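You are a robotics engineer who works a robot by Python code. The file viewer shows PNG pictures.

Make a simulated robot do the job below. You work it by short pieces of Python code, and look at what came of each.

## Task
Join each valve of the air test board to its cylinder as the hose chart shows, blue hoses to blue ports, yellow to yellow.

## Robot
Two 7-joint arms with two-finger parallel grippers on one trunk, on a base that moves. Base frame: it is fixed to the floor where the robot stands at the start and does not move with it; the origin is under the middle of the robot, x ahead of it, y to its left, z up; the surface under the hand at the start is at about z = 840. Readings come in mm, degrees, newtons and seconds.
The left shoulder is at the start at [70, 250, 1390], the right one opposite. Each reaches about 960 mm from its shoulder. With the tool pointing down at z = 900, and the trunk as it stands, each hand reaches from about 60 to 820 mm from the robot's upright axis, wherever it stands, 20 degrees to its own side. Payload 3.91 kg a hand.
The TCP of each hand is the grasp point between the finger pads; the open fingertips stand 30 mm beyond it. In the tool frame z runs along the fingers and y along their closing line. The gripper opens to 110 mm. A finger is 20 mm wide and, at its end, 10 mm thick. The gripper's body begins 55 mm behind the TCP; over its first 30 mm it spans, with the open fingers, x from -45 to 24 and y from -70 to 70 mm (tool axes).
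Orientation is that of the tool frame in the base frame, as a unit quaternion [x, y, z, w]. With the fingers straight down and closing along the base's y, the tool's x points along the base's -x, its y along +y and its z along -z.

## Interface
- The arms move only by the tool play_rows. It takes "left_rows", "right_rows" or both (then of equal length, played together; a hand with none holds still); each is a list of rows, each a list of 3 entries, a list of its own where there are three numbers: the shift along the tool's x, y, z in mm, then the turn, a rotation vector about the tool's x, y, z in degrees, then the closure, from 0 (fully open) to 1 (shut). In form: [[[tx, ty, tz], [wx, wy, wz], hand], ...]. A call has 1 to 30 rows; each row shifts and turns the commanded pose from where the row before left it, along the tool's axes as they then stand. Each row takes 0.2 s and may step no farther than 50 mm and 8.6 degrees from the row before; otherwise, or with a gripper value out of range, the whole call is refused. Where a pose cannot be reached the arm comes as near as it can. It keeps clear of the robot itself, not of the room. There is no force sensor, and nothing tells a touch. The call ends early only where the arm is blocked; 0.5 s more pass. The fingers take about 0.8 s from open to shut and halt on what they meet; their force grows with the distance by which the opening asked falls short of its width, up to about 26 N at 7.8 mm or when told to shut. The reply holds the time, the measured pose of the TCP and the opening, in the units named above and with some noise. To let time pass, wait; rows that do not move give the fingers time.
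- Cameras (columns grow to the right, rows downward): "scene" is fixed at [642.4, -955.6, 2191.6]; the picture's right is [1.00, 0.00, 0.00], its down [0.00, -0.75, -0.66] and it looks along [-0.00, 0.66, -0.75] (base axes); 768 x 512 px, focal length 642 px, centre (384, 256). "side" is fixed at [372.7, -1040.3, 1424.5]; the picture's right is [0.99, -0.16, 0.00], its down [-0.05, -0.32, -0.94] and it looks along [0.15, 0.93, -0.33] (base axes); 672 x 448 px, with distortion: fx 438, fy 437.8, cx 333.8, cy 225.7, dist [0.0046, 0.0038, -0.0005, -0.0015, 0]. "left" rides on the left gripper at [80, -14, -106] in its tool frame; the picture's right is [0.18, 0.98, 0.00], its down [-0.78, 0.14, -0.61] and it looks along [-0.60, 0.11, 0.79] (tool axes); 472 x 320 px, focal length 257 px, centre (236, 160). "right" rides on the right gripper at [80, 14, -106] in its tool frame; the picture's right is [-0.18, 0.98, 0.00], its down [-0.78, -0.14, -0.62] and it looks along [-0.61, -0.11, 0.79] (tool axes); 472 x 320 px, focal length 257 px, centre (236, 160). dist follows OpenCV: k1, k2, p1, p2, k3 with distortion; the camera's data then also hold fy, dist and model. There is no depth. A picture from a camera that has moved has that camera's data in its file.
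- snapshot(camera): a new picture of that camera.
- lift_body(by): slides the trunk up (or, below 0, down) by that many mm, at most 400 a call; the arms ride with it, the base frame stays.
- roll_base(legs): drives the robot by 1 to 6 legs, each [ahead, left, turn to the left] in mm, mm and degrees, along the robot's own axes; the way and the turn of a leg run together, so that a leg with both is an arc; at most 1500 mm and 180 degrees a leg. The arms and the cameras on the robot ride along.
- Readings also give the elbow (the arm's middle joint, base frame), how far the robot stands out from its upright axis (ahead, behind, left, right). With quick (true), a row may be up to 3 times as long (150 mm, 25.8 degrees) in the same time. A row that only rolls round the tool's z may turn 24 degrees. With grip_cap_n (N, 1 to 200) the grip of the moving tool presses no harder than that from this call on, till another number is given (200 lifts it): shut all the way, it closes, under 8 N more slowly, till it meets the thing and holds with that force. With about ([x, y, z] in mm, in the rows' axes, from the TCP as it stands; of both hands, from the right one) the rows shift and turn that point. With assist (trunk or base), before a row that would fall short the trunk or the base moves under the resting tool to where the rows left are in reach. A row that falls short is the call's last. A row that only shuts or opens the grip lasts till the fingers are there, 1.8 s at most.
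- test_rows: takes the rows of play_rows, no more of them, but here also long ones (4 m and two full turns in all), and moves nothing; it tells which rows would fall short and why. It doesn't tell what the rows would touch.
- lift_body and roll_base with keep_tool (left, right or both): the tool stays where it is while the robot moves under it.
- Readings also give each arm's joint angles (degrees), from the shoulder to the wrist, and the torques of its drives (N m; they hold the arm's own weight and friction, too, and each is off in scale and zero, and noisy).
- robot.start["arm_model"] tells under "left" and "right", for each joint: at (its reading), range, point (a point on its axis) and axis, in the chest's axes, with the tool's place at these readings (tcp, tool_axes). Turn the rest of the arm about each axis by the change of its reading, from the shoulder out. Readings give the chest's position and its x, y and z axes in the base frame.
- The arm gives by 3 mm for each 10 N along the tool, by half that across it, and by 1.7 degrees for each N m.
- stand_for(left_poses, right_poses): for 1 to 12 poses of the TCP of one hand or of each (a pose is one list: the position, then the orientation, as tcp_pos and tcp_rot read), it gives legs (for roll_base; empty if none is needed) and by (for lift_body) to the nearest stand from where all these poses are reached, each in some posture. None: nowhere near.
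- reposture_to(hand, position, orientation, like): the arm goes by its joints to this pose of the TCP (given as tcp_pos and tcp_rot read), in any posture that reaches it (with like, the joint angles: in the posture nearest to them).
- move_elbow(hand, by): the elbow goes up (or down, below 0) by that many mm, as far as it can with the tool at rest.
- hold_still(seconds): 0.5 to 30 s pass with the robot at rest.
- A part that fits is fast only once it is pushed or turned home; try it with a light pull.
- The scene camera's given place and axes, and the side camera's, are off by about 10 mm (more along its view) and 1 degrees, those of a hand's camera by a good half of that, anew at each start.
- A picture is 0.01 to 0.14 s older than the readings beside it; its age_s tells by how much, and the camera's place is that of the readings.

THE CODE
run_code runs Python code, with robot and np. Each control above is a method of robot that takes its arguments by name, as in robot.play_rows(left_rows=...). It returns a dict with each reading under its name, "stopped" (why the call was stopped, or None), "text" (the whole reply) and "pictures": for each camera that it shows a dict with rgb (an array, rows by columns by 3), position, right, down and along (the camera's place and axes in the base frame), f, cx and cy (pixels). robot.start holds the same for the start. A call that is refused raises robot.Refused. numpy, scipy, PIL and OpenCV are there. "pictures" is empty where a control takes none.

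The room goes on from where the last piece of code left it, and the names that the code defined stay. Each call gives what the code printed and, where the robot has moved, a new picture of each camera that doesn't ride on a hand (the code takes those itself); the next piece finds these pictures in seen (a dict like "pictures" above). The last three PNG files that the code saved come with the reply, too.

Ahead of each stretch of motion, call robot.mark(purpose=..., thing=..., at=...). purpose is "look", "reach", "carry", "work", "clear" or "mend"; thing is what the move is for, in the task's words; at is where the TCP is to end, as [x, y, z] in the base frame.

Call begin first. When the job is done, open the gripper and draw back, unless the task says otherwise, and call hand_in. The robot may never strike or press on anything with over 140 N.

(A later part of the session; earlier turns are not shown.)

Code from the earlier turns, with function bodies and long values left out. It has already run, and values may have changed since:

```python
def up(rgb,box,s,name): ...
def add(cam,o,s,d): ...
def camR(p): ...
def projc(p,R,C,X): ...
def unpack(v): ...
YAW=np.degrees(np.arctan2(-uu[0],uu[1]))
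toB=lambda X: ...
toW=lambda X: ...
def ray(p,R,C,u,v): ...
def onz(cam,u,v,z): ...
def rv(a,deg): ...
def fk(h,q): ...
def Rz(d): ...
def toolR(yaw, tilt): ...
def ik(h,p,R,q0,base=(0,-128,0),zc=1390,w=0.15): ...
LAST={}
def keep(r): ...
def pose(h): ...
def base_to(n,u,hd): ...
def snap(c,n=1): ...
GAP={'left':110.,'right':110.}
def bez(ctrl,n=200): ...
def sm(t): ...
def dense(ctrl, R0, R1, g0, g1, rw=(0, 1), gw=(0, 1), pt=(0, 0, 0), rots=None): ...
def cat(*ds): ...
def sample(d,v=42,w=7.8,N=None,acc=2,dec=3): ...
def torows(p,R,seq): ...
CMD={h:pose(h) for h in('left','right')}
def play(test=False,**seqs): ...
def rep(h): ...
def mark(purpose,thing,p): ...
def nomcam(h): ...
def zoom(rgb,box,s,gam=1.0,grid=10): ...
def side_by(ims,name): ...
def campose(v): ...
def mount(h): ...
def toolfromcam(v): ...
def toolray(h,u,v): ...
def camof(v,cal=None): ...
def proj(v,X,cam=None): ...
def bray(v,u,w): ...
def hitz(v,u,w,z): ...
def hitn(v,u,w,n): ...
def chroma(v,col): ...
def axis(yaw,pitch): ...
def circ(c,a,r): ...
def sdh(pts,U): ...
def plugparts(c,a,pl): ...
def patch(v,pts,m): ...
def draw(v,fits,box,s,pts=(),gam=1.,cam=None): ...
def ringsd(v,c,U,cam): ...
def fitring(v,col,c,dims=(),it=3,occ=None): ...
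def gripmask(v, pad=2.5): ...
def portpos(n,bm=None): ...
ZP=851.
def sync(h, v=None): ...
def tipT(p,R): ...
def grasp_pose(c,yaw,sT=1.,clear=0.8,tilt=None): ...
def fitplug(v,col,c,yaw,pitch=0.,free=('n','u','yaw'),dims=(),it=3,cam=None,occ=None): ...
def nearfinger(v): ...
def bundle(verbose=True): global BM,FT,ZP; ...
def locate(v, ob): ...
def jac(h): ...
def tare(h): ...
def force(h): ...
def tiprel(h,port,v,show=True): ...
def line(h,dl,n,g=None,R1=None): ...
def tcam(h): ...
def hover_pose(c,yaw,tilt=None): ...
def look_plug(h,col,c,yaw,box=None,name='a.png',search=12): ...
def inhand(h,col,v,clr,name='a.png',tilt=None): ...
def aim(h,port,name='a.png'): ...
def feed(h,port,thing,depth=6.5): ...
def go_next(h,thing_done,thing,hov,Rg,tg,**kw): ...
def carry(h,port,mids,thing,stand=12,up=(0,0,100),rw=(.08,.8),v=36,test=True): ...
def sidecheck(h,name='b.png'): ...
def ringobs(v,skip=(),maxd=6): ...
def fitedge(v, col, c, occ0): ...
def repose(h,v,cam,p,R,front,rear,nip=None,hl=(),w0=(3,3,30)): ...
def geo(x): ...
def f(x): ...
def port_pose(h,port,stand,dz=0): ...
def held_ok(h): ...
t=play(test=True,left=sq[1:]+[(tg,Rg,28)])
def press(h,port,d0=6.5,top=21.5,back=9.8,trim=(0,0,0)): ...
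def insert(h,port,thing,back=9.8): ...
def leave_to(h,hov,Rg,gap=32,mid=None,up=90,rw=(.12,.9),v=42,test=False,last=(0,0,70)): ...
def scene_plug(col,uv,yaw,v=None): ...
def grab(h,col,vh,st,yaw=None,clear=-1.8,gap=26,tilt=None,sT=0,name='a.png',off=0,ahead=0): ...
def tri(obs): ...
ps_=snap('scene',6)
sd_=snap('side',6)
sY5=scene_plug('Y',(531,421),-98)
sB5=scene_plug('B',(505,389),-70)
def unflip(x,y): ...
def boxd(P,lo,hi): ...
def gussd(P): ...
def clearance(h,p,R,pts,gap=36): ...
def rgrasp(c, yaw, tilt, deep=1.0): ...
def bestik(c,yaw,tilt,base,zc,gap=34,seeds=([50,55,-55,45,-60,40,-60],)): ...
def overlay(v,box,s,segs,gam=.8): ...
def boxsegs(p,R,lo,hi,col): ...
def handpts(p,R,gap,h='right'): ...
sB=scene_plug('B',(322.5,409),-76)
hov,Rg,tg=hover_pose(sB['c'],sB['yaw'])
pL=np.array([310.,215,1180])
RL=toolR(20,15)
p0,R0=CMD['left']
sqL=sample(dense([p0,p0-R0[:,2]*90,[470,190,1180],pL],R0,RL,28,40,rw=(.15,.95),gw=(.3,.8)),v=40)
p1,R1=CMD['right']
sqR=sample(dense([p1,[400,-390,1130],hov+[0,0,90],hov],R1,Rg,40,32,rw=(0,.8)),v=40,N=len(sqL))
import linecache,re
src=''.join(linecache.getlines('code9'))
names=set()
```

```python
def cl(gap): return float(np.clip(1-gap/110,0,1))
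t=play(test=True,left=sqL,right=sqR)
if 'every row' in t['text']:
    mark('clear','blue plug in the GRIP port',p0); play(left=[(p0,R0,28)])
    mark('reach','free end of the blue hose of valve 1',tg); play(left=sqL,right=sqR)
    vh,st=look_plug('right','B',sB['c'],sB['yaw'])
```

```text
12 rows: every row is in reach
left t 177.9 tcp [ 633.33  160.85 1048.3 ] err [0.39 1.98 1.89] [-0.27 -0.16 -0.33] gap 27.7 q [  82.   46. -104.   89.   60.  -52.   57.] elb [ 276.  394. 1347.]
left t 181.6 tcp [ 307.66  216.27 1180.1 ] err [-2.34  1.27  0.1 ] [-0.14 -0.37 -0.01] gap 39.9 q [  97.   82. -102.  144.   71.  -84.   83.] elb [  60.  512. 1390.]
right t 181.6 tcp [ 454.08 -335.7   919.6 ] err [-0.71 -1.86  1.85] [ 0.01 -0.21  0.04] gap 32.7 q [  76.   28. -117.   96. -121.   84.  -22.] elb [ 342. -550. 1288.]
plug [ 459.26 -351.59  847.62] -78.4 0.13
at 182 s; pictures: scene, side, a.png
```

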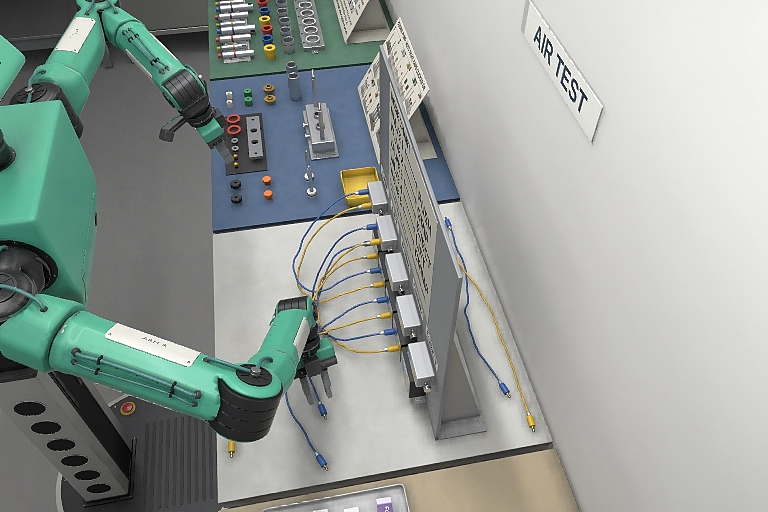

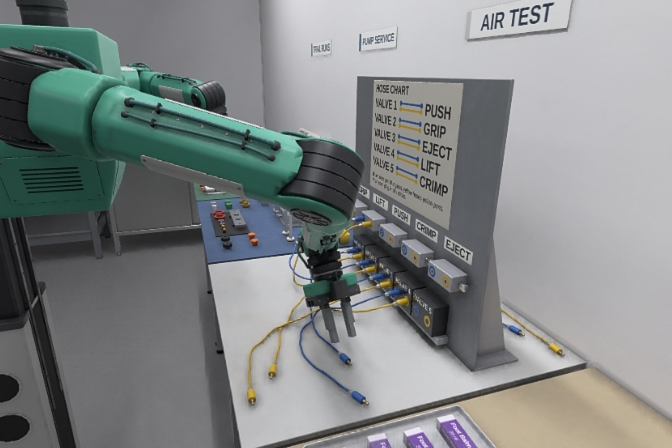

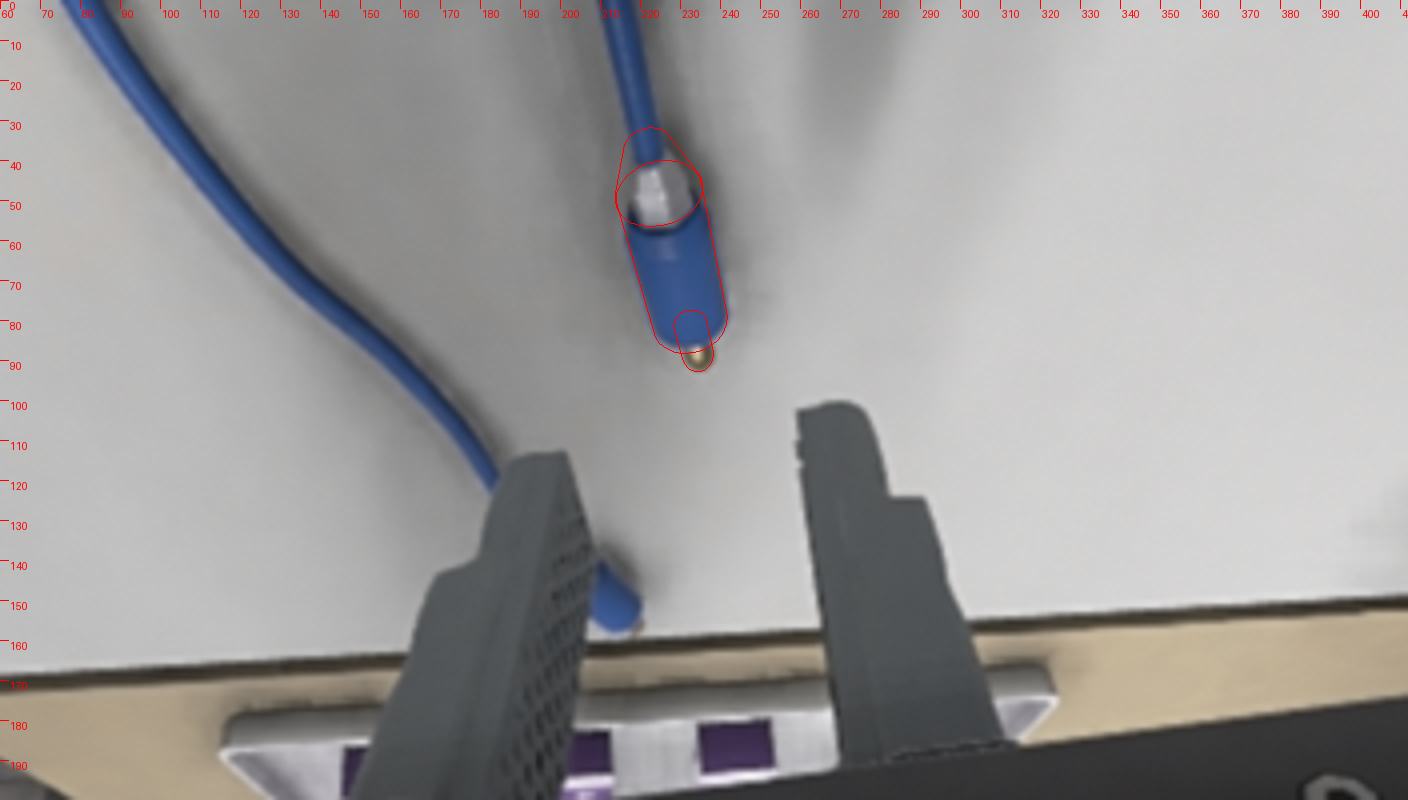

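```python
v=grab('right','B',vh,st); print(held_ok('right'))
```

```text
right t 183.3 tcp [ 456.11 -338.43  872.1 ] err [ 0.18 -1.05  1.95] [-0.45  0.04 -0.13] gap 13.5 q [  71.   25. -118.   89. -122.   81.  -22.] elb [ 338. -535. 1260.]
force [-0.49  0.94  0.62] [ 0.47 -0.83  0.52 -0.21  0.12 -0.1   0.  ] corner over table 0.06
in hand [-2.53 -0.68 29.81] yaw off 2.1 rms 0.15
True
at 183 s; pictures: scene, side, a.png
```

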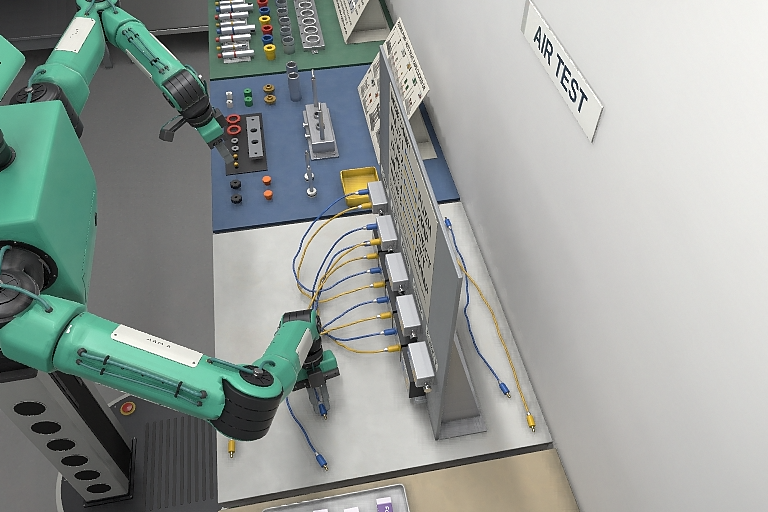

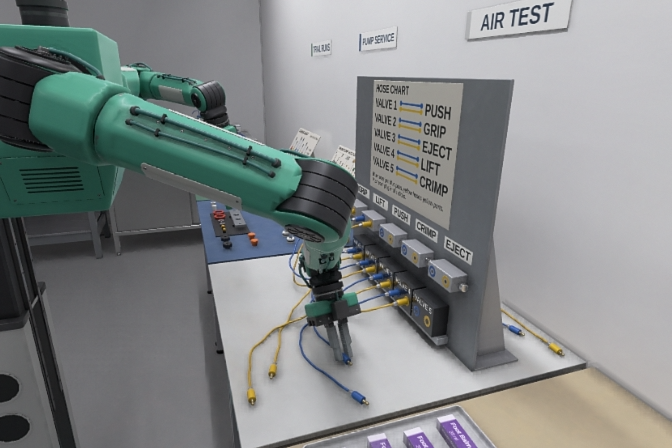

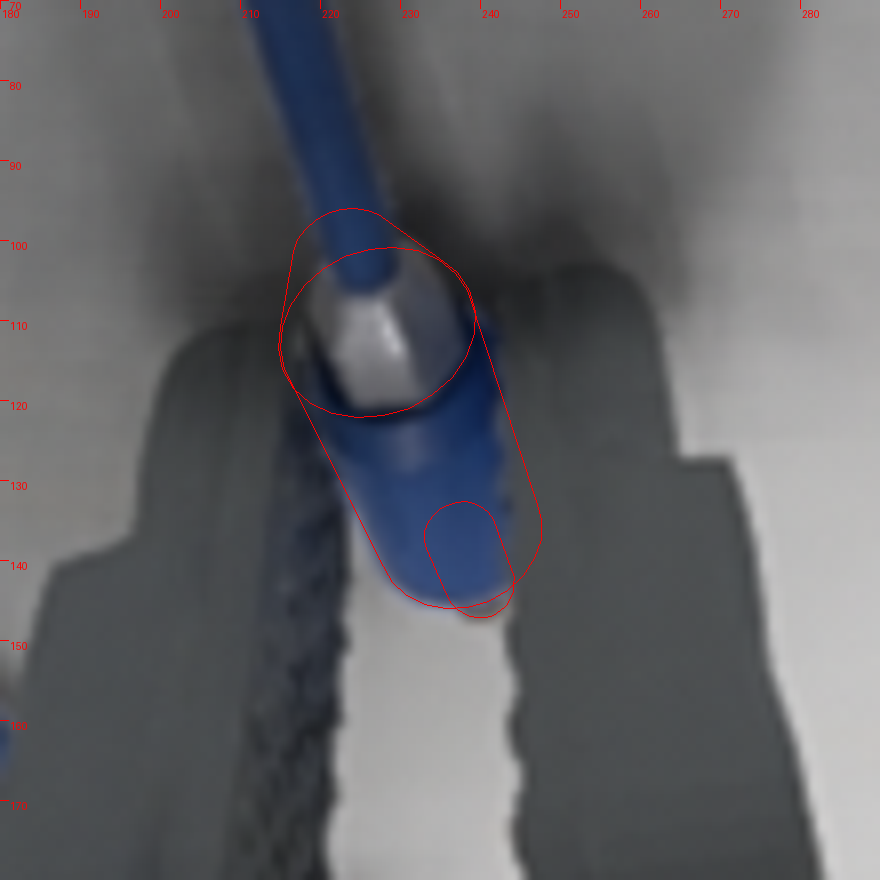

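```python
v=carry('right','PUSHb',[[470,-230,1000],[510,-112,1055]],'blue hose of valve 1 to the PUSH cylinder',up=(0,22,60),v=30)
sidecheck('right')
ps_=snap('scene',3); sd_=snap('side',3); side_by([zoom(ps_['rgb'],(210,200,430,490),4,.8),zoom(sd_['rgb'],(230,190,450,420),4,.8)],'c.png')
```

```text
17 rows: every row is in reach
right t 187.2 tcp [ 604.73  -95.67 1048.3 ] err [ 0.67  1.91 -0.1 ] [-0.07  0.03 -0.17] gap 13.5 q [  89.    7. -115.   79. -118.   60.  -92.] elb [ 389. -408. 1374.]
tip-port [-11.29   2.88  -0.08] axis [ 1.   -0.01 -0.  ] rings 10 0.68 [-0.03 -1.65 -1.65]
at 187 s; pictures: scene, side, a.png, b.png, c.png
```

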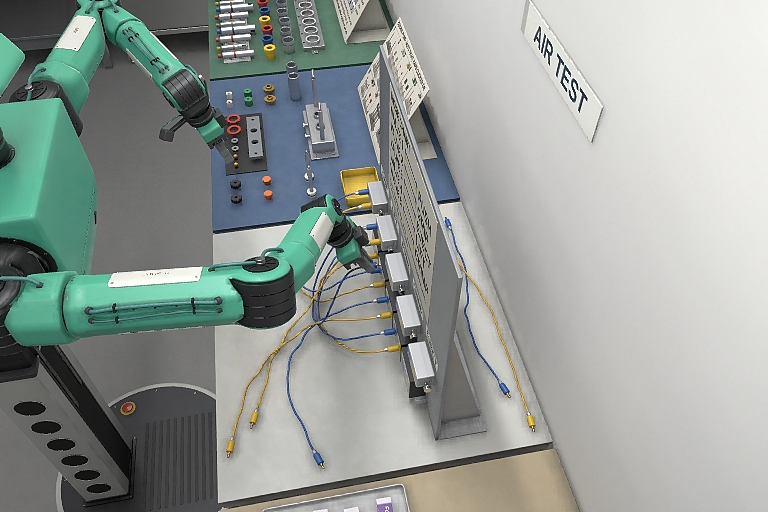

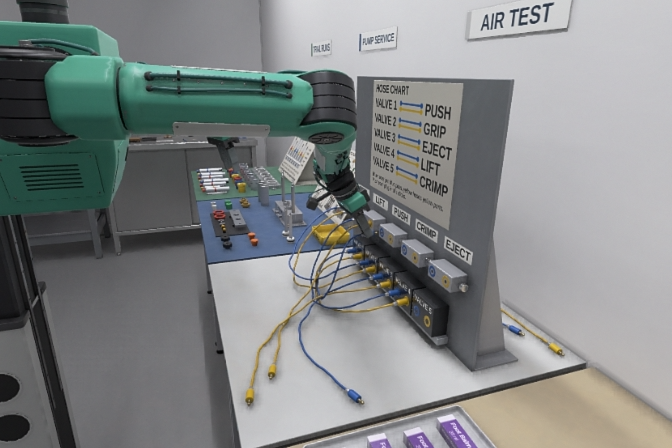

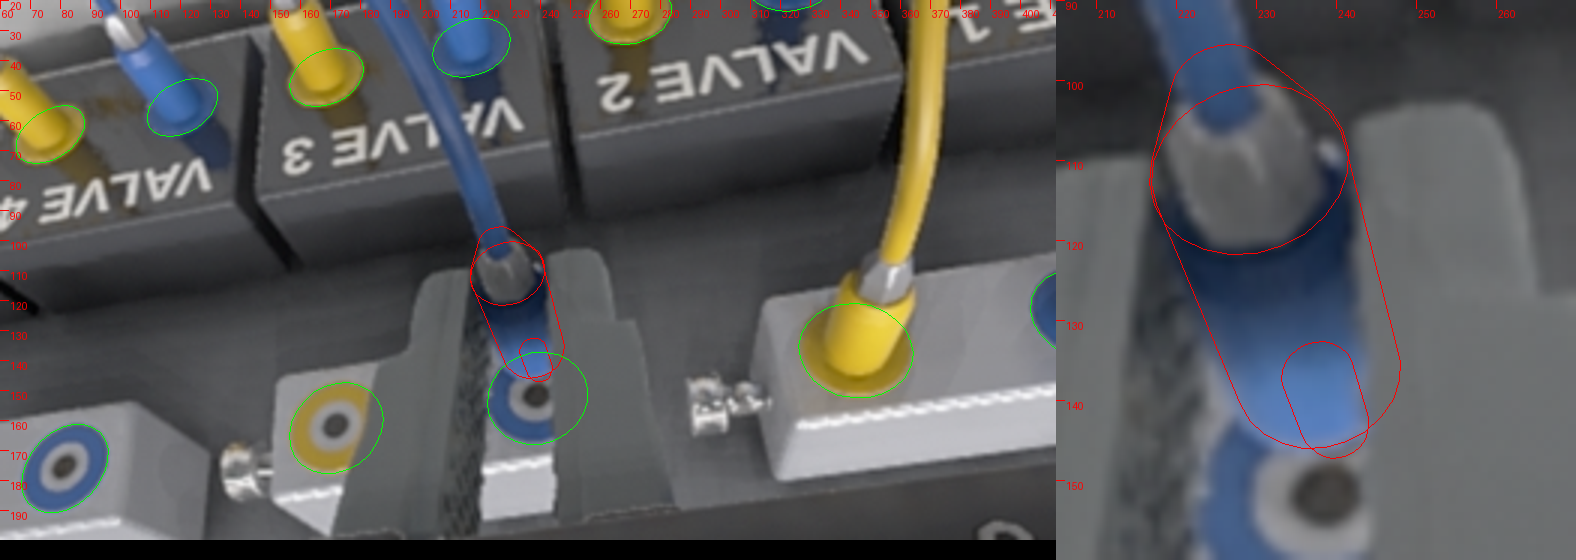

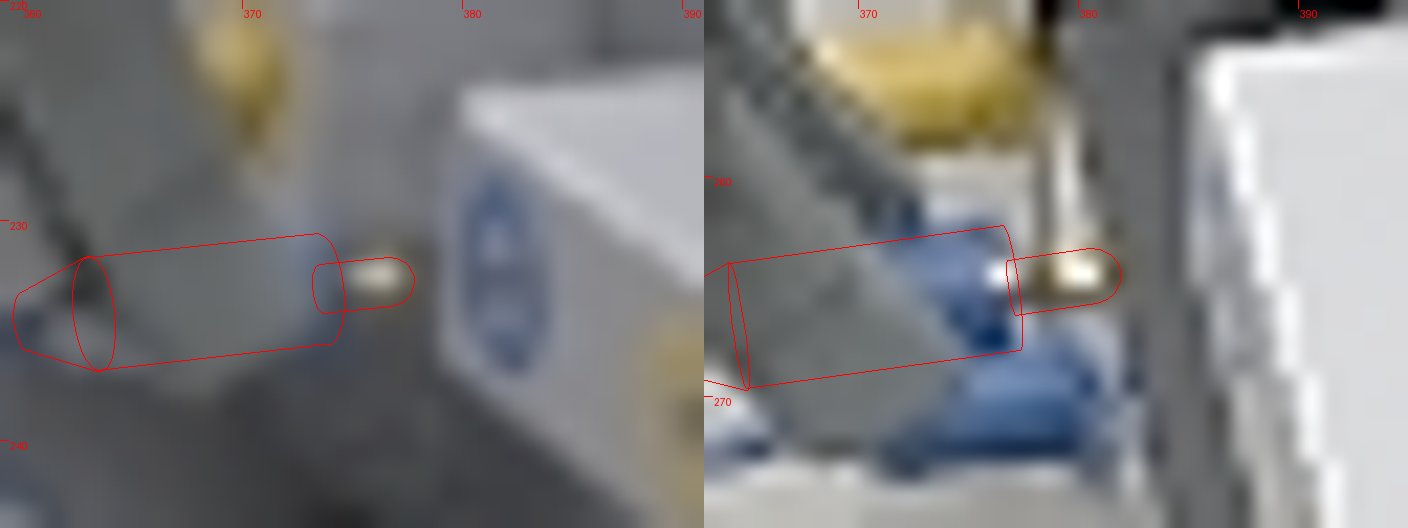

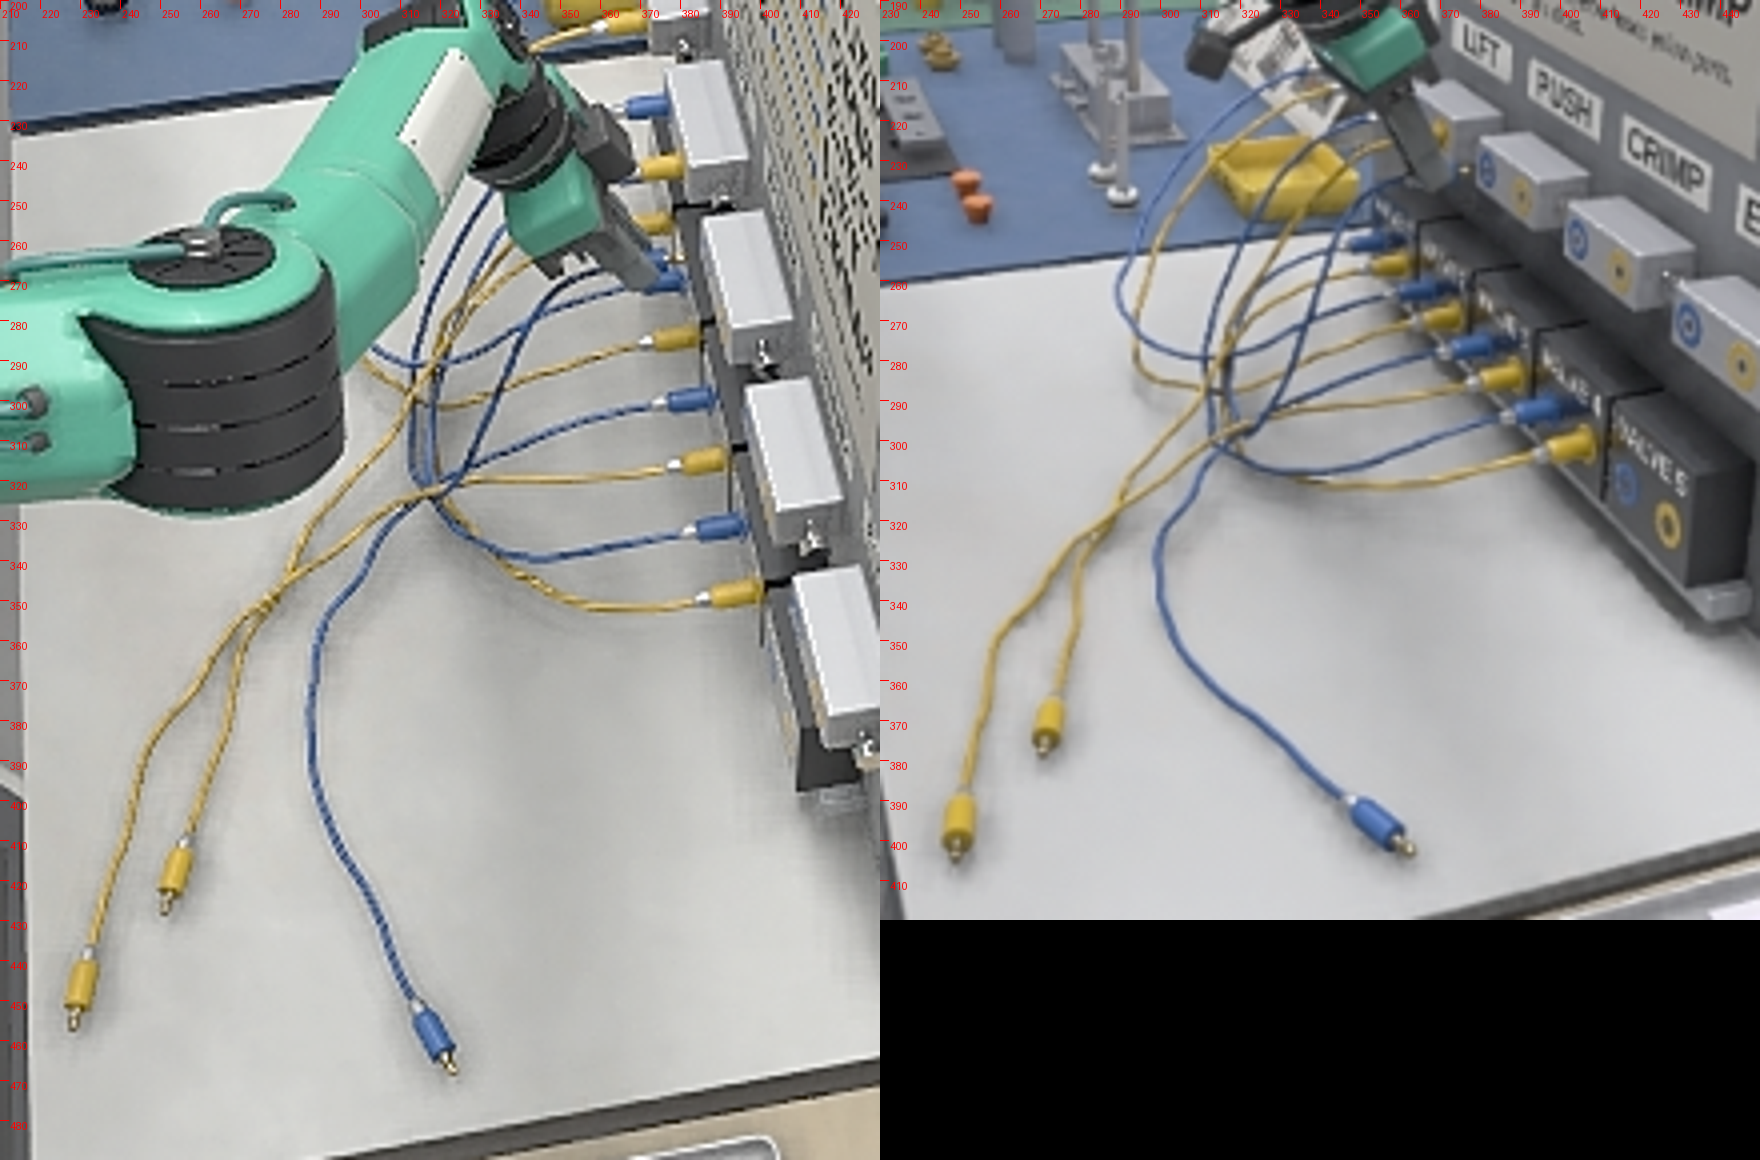

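```python
ok=insert('right','PUSHb','blue hose of valve 1 into the PUSH blue port')
```

```text
right t 188.2 tcp [ 621.33  -99.4  1049.8 ] err [-1.23 -1.71  1.4 ] [0.27 0.33 0.51] gap 13.5 q [  89.    7. -115.   76. -116.   58.  -96.] elb [ 389. -409. 1374.]
tip-port [ 3.6   0.   -0.05] axis [ 1.    0.   -0.01] rings 7 0.64 [-0.25 -0.29 -0.75]
force [ 1.57 -1.25  0.89]
right t 189.7 tcp [ 630.43  -99.68 1049.2 ] err [ 4.57 -1.98  0.77] [ 0.38 -0.27  0.31] gap 13.5 q [  88.    7. -115.   75. -116.   58.  -96.] elb [ 388. -407. 1371.]
tip-port [12.39  0.25 -0.08] axis [ 1. -0.  0.] rings 7 0.4 [-0.19  0.22 -0.38]
force [-3.56 -0.18 -0.02]
HOME
at 190 s; pictures: scene, side, c.png
```

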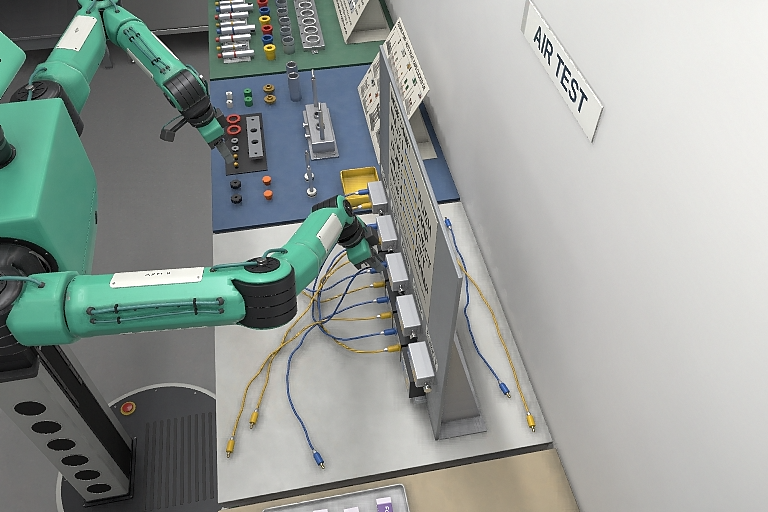

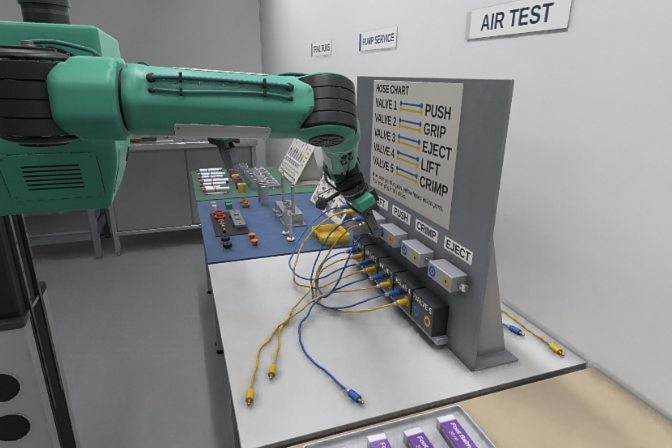

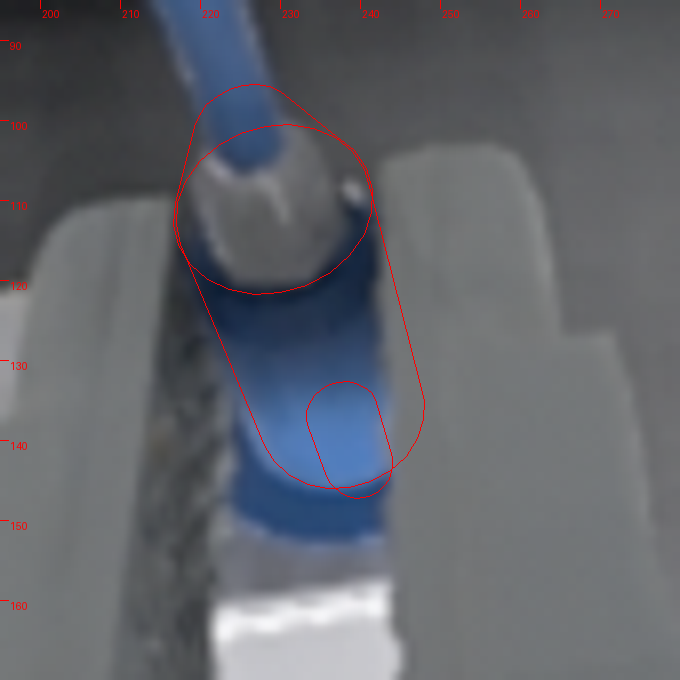

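```python
STAND=(-72,-510,50); ZC=1230
def simpath(h,seq,q,base,zc,show=True,gap=34):
    out=[]
    for p_,R_,g_ in seq:
        q,e_,pts_=ik(h,p_,R_,q,base,zc); d_=clearance(h,p_,R_,pts_,gap); out.append((q,e_,d_,pts_))
    if show:
        print('max err',round(max(o[1] for o in out),1),{k:round(min(o[2][k] for o in out)) for k in out[0][2]})
        for o,s_ in list(zip(out,seq))[::max(1,len(seq)//7)]+[(out[-1],seq[-1])]: print('  ',s_[0].round(),o[0].round(),'elb',o[3][3].round(),round(o[1],1))
    return out
p0,R0=CMD['right']
pR=np.array([385.,-520,1270]); RR_=toolR(-115,-12)
sq1=sample(dense([p0,p0-R0[:,2]*100,[470,-300,1230],pR],R0,RR_,28,34,rw=(.12,1),gw=(.3,.8)),v=44)
o=simpath('right',sq1,np.array(LAST['right_joint angles']),(-81,-131,0),1390)
play(test=True,right=sq1)
pN=np.array([STAND[0],STAND[1],0])+Rz(50)@(pR-[-81,-131,0])+[0,0,ZC-1390]; RN=Rz(50)@RR_; print(pN)
gY,RY=rgrasp(sY5['c'],-122,-48); hY=gY-RY[:,2]*25+[-4,0,32]
sq2=sample(dense([pN,[620,-640,1110],[800,-640,1030],hY-RY[:,2]*50,hY],RN,RY,34,34,rw=(0,.6)),v=40)
o2=simpath('right',sq2,o[-1][0],STAND,ZC)
```

```text
max err 0.0 {'wall': 312, 'board': 59, 'guss': 221, 'cyl': 18, 'tray': 361, 'card': 493, 'table': 252}
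   [ 618.  -99. 1063.] [  83.    9. -105.   77. -122.   66. -100.] elb [ 384. -423. 1338.] 0.0
   [ 579. -134. 1116.] [  89.   16. -105.   91. -119.   70.  -93.] elb [ 379. -472. 1381.] 0.0
   [ 544. -185. 1155.] [  94.   24. -104.  101. -114.   75.  -79.] elb [ 363. -525. 1411.] 0.0
   [ 518. -230. 1179.] [  96.   31. -103.  107. -108.   77.  -67.] elb [ 342. -568. 1427.] 0.0
   [ 495. -271. 1198.] [  98.   37. -102.  111. -103.   79.  -57.] elb [ 316. -609. 1435.] 0.0
   [ 475. -312. 1214.] [  99.   45. -100.  115.  -98.   80.  -47.] elb [ 284. -648. 1436.] 0.0
   [ 455. -355. 1229.] [ 99.  52. -98. 118. -93.  82. -39.] elb [ 246. -686. 1432.] 0.0
   [ 434. -402. 1243.] [ 99.  61. -94. 119. -88.  83. -32.] elb [ 198. -721. 1423.] 0.0
   [ 410. -457. 1257.] [ 97.  71. -89. 120. -84.  85. -26.] elb [ 139. -752. 1409.] 0.0
   [ 389. -509. 1268.] [ 93.  79. -83. 120. -80.  88. -25.] elb [  85. -770. 1398.] 0.0
   [ 385. -520. 1270.] [ 91.  81. -81. 120. -79.  88. -25.] elb [  74. -772. 1396.] 0.0
20 rows: every row is in reach
[ 525.53 -403.07 1110.  ]
max err 0.0 {'wall': 21, 'board': 72, 'guss': 83, 'cyl': 56, 'tray': 172, 'card': 121, 'table': 122}
   [ 532. -417. 1110.] [ 87.  83. -76. 120. -80.  88. -26.] elb [ 510. -820. 1232.] 0.0
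   [ 563. -478. 1106.] [ 23. 107. -26. 121. -69.  63. -33.] elb [ 441. -885. 1340.] 0.0
   [ 601. -526. 1098.] [ 51. 110. -56. 119. -70.  55. -33.] elb [ 400. -930. 1315.] 0.0
   [ 646. -563. 1083.] [ 58. 114. -69. 115. -67.  44. -33.] elb [ 376. -948. 1311.] 0.0
   [ 705. -588. 1059.] [ 51. 113. -71. 108. -55.  28. -37.] elb [ 385. -938. 1325.] 0.0
   [ 773. -590. 1022.] [ 36. 107. -64.  96. -38.  21. -51.] elb [ 430. -905. 1313.] 0.0
   [ 834. -566.  980.] [ 22.  95. -47.  81. -41.  25. -52.] elb [ 474. -870. 1256.] 0.0
   [ 878. -527.  938.] [ 29.  81. -44.  68. -59.  33. -46.] elb [ 498. -830. 1170.] 0.0
   [ 894. -506.  918.] [ 36.  75. -48.  62. -61.  34. -47.] elb [ 509. -803. 1145.] 0.0
   [ 894. -506.  918.] [ 36.  75. -48.  62. -61.  34. -47.] elb [ 509. -803. 1145.] 0.0
at 190 s; pictures: scene, side
```

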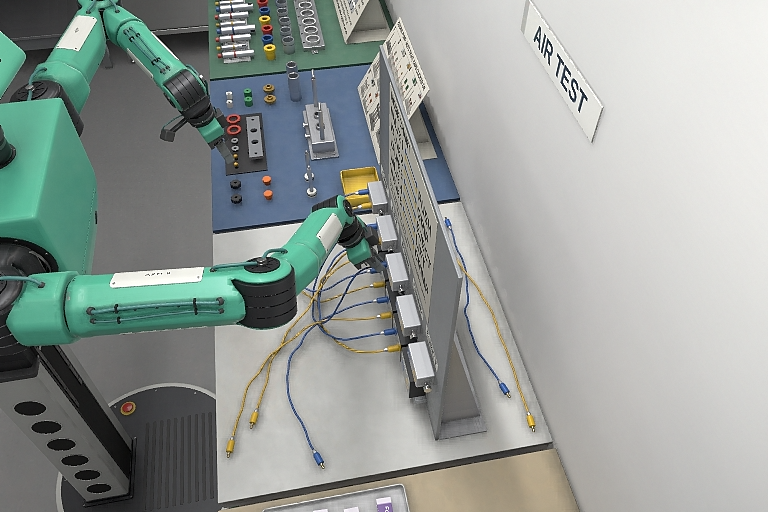

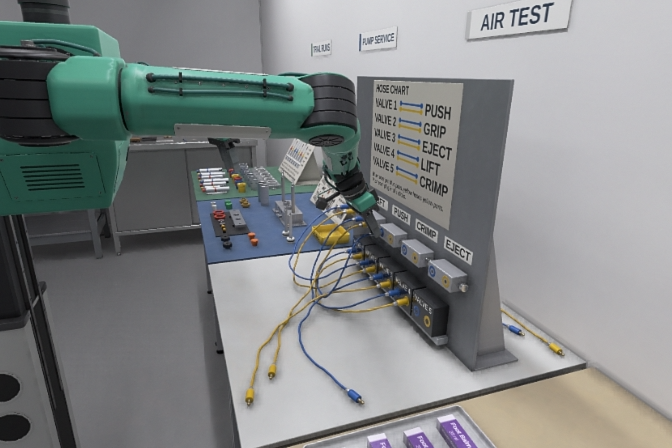

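```python
mark('clear','blue plug in the PUSH port',p0-R0[:,2]*30); play(right=[(p0,R0,28)])
mark('reach','yellow hose behind the board',gY); play(right=sq1)
leg=base_to(*STAND); print(leg)
r_=keep(robot.roll_base(legs=[leg])); print(r_['stopped'],LAST['robot x, y, heading'])
if not r_['stopped']:
    r_=keep(robot.lift_body(by=ZC-LAST['chest position'][2])); print(r_['stopped'])
for h in('left','right'): sync(h,snap(h)); print(h,CMD[h][0],LAST[h+'_joint angles'],toB(LAST[h+'_elbow']))
print(toB(LAST['chest position']),LAST['robot x, y, heading'][2]-YAW)
```

```text
right t 190.5 tcp [ 626.94  -99.84 1049.  ] err [ 1.08 -2.14  0.57] [ 0.39 -0.15  0.31] gap 28.5 q [  88.    7. -115.   76. -116.   58.  -96.] elb [ 386. -409. 1372.]
right t 195.6 tcp [ 385.03 -524.2  1268.9 ] err [ 0.03 -4.2  -1.1 ] [ 0.16 -0.11  0.16] gap 32.8 q [ 109.   82. -100.  120.  -78.   85.  -27.] elb [  63. -772. 1410.]
[-156.50763756510892, -358.73474856306433, 50.02798296657054]
None [27.9, -511.4, 61.2]
None
left [ -85.21   11.24 1020.24] [95.2, 82.0, -101.7, 143.4, 69.8, -83.1, 83.0] [-472.37    9.38 1236.4 ]
right [ 534.11 -401.39 1108.25] [107.5, 82.0, -98.7, 120.0, -78.2, 85.2, -26.7] [ 523.77 -805.82 1254.4 ]
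[ -63.52 -507.69 1232.2 ] 50.57201703342946
at 201 s; pictures: scene, side
```

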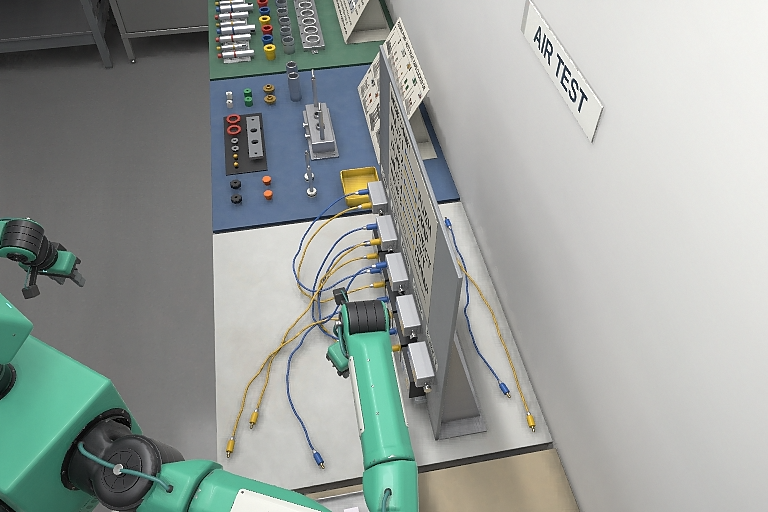

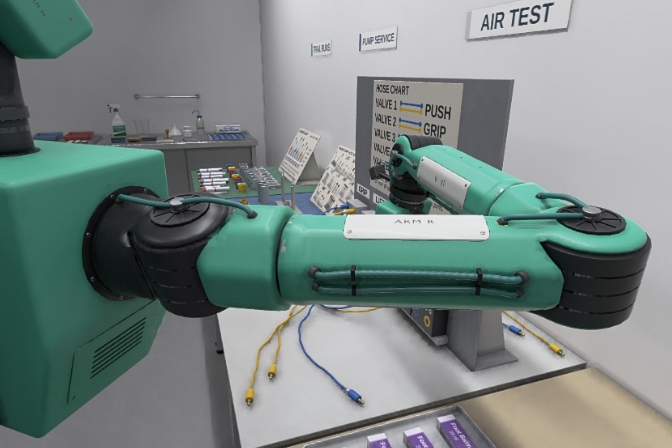

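```python
def stand_now():
    x,y,t=LAST['robot x, y, heading']; b=toB([x,y,0]); return (b[0],b[1],t-YAW),LAST['chest position'][2]
STAND,ZC=stand_now(); print(STAND,ZC)
pN,RN=CMD['right']
hY=gY-RY[:,2]*25+[-6,0,34]
sq2=sample(dense([pN,[610,-600,1105],[810,-610,1030],hY-RY[:,2]*50,hY],RN,RY,34,36,rw=(0,.72)),v=36,dec=4)
o2=simpath('right',sq2,np.array(LAST['right_joint angles']),STAND,ZC)
t=play(test=True,right=sq2)
if 'every row' in t['text'] and min(min(o[2].values()) for o in o2)>15:
    mark('reach','yellow hose behind the board',gY); play(right=sq2)
    vh=snap('right',3); st=fitplug(vh,'Y',sY5['c'],sY5['yaw'],it=4,occ=gripmask(vh,1)); print(st['c'],st['yaw'],st['rms'])
    draw(vh,[st],(0,0,472,260),3).save('a.png')
```

```text
(np.float64(-66.97666746200542), np.float64(-507.65604105110765), np.float64(50.57201703342946)) 1232.2
max err 0.0 {'wall': 23, 'board': 47, 'guss': 82, 'cyl': 39, 'tray': 167, 'card': 127, 'table': 124}
   [ 539. -414. 1108.] [ 85.  84. -75. 120. -80.  87. -27.] elb [ 515. -817. 1233.] 0.0
   [ 570. -469. 1103.] [ 19. 108. -23. 120. -68.  63. -36.] elb [ 455. -871. 1346.] 0.0
   [ 617. -519. 1090.] [ 46. 109. -53. 117. -68.  56. -37.] elb [ 419. -914. 1322.] 0.0
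   [ 671. -552. 1071.] [ 52. 111. -65. 110. -64.  44. -39.] elb [ 405. -926. 1317.] 0.0
   [ 733. -568. 1044.] [ 44. 109. -66. 102. -53.  30. -43.] elb [ 421. -913. 1321.] 0.0
   [ 794. -567. 1009.] [ 31. 103. -59.  92. -39.  21. -50.] elb [ 455. -885. 1303.] 0.0
   [ 848. -547.  969.] [ 20.  92. -44.  79. -45.  26. -49.] elb [ 488. -856. 1239.] 0.0
   [ 881. -521.  935.] [ 28.  81. -44.  69. -58.  32. -46.] elb [ 505. -825. 1173.] 0.0
   [ 892. -506.  920.] [ 32.  77. -47.  65. -60.  33. -46.] elb [ 512. -807. 1154.] 0.0
   [ 892. -506.  920.] [ 32.  77. -47.  65. -60.  33. -46.] elb [ 512. -807. 1154.] 0.0
17 rows: every row is in reach
right t 205.8 tcp [ 890.54 -507.14  921.1 ] err [-1.01 -0.84  1.37] [ 0.04 -0.29  0.11] gap 35.9 q [  95.   79. -127.   66.  -24.   24.  -65.] elb [ 533. -790. 1223.]
[ 919.42 -473.01  847.62] -92.24844575666368 0.2926459855828357
at 206 s; pictures: scene, side, a.png
```

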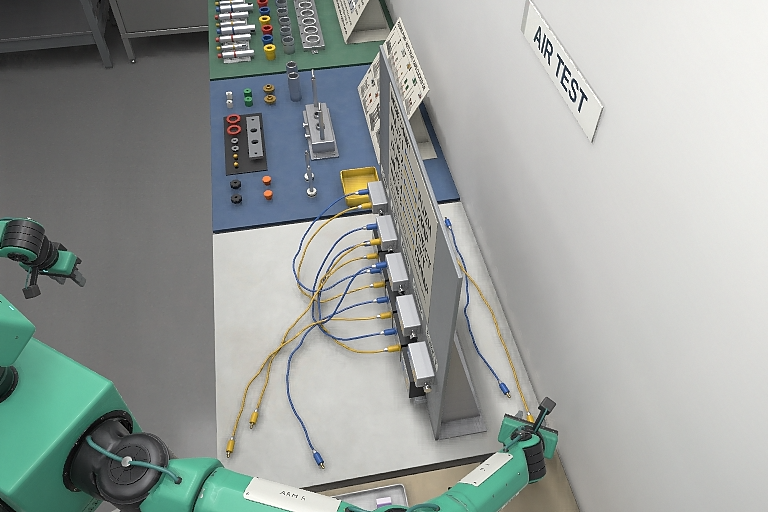

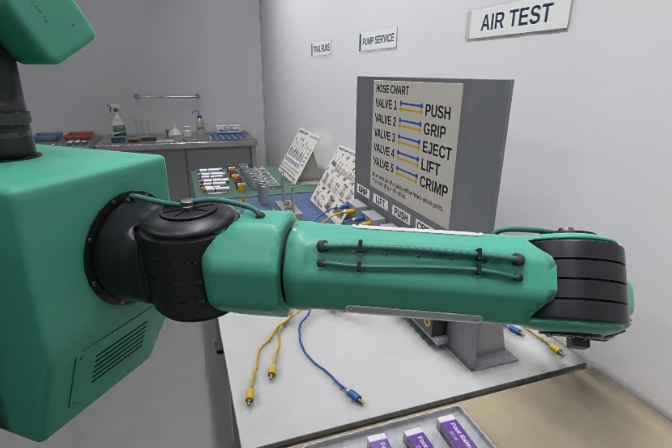

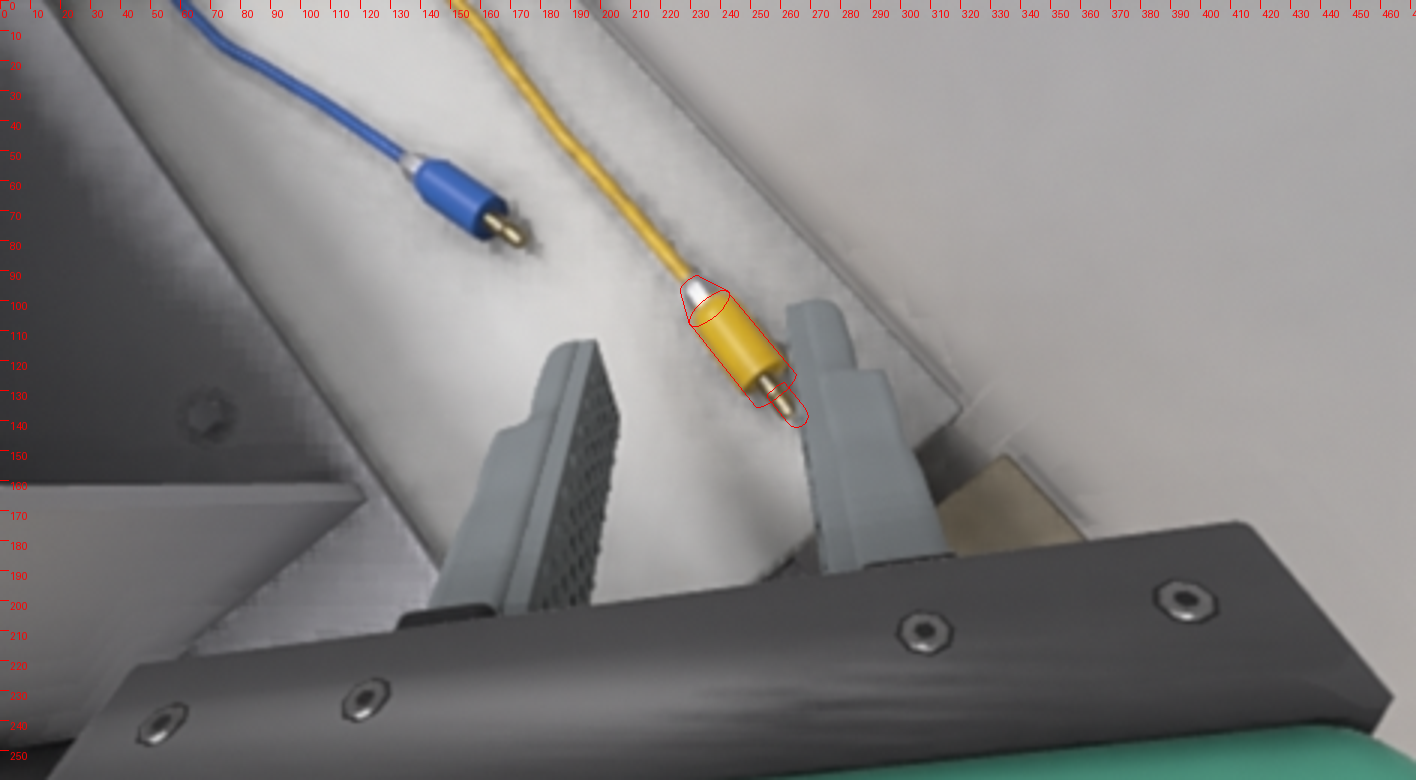

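```python
def rgrab(h,vh,c,yaw,tilt,gap=33,shift=5,deep=0.0):
    sync(h,vh); pc,_=toolfromcam(vh); p0,R0=CMD[h]; c=np.array(c)+np.r_[(p0-pc)[:2],0]
    tg,Rg=rgrasp(c-axis(yaw,0)*shift,yaw,tilt,deep); tare(h)
    sq=sample(dense([p0,np.r_[tg[:2],p0[2]-18],tg+[0,0,14],tg],R0,Rg,GAP[h],gap,rw=(0,.5)),v=20,acc=1,dec=3)
    o=simpath(h,sq,np.array(LAST[h+'_joint angles']),STAND,ZC,show=False,gap=gap); print({k:round(min(x[2][k] for x in o)) for k in o[0][2]})
    play(**{h:sq+[(tg,Rg,gap),(tg,Rg,0)]}); print(force(h)[0])
    v=snap(h,3); zoom(v['rgb'],(130,30,340,200),6,.8).save('a.png'); return v
v=rgrab('right',vh,[919.4,-471,ZP],-121,-48)
```

```text
{'wall': 5, 'board': 115, 'guss': 72, 'cyl': 132, 'tray': 143, 'card': 144, 'table': 72}
right t 207.8 tcp [ 913.45 -485.91  867.3 ] err [ 3.2   0.27 -0.71] [ 0.04  0.17 -0.05] gap 13.7 q [  78.   71. -117.   54.   -9.   26.  -78.] elb [ 551. -743. 1190.]
[-5.8  -8.67  8.03]
at 208 s; pictures: scene, side, a.png
```

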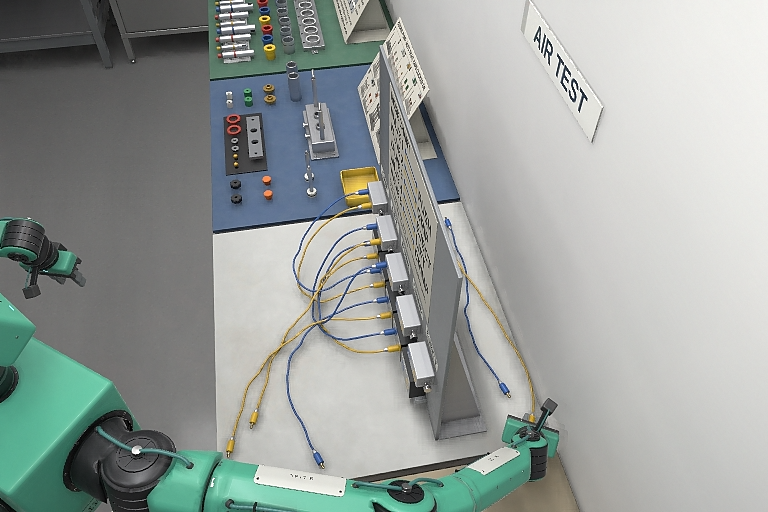

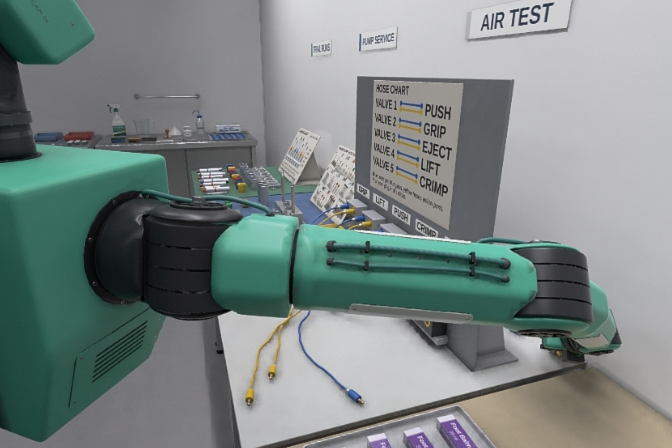

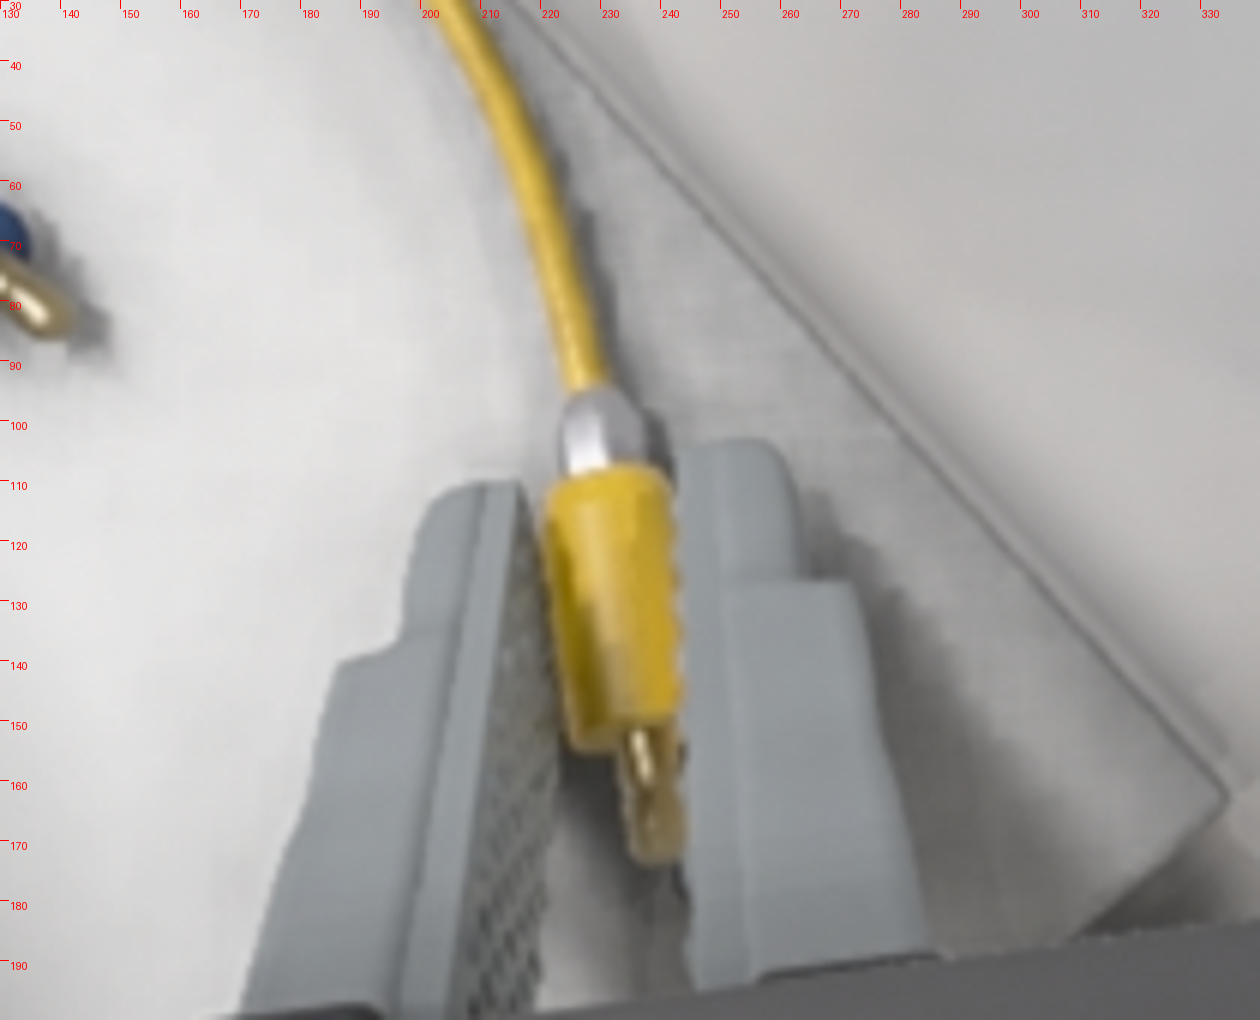

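```python
p0,R0=CMD['right']
top=np.array([790.,-640,1500]); RT=toolR(-112,-42)
sq=sample(dense([p0,p0+[-12,-15,90],[885,-600,1150],[870,-630,1420],top],R0,RT,0,0,rw=(.4,1)),v=44,acc=3,dec=6)
o=simpath('right',sq,np.array(LAST['right_joint angles']),STAND,ZC,gap=14)
t=play(test=True,right=sq)
if 'every row' in t['text']:
    mark('carry','yellow hose from behind the board',[540,-440,870]); play(right=sq)
    vr=snap('right',2); zoom(vr['rgb'],(0,0,472,320),3,.8).save('a.png')
```

```text
max err 0.0 {'wall': 10, 'board': 120, 'guss': 75, 'cyl': 138, 'tray': 152, 'card': 133, 'table': 84}
   [ 909. -488.  880.] [ 36.  70. -48.  55. -59.  35. -54.] elb [ 521. -769. 1119.] 0.0
   [ 903. -505.  937.] [ 36.  77. -47.  62. -60.  36. -48.] elb [ 516. -800. 1155.] 0.0
   [ 896. -531. 1016.] [ 35.  85. -43.  68. -61.  41. -42.] elb [ 504. -832. 1199.] 0.0
   [ 888. -556. 1096.] [ 24.  91. -27.  72. -60.  46. -40.] elb [ 490. -854. 1240.] 0.0
   [ 880. -579. 1177.] [ 19.  98. -20.  71. -54.  53. -40.] elb [ 478. -864. 1288.] 0.0
   [ 869. -599. 1258.] [ 14. 104. -11.  68. -51.  62. -41.] elb [ 468. -863. 1328.] 0.0
   [ 855. -616. 1339.] [  9. 110.  -2.  62. -46.  72. -43.] elb [ 461. -852. 1369.] 0.0
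   [ 835. -629. 1416.] [  4. 116.   5.  54. -43.  82. -44.] elb [ 453. -835. 1409.] 0.0
   [ 813. -636. 1469.] [  3. 120.   9.  49. -41.  88. -44.] elb [ 444. -824. 1434.] 0.0
   [ 794. -639. 1495.] [  4. 122.  10.  49. -41.  91. -43.] elb [ 436. -824. 1446.] 0.0
   [ 790. -640. 1500.] [  4. 122.  10.  49. -41.  92. -43.] elb [ 434. -825. 1447.] 0.0
20 rows: every row is in reach
right t 213.0 tcp [ 792.32 -636.95 1501.1 ] err [2.32 3.05 1.1 ] [ 0.01  0.04 -0.52] gap 13.7 q [147.  71. -88.  49. -87. 111. -32.] elb [ 510. -786. 1356.]
at 213 s; pictures: scene, side, a.png
```

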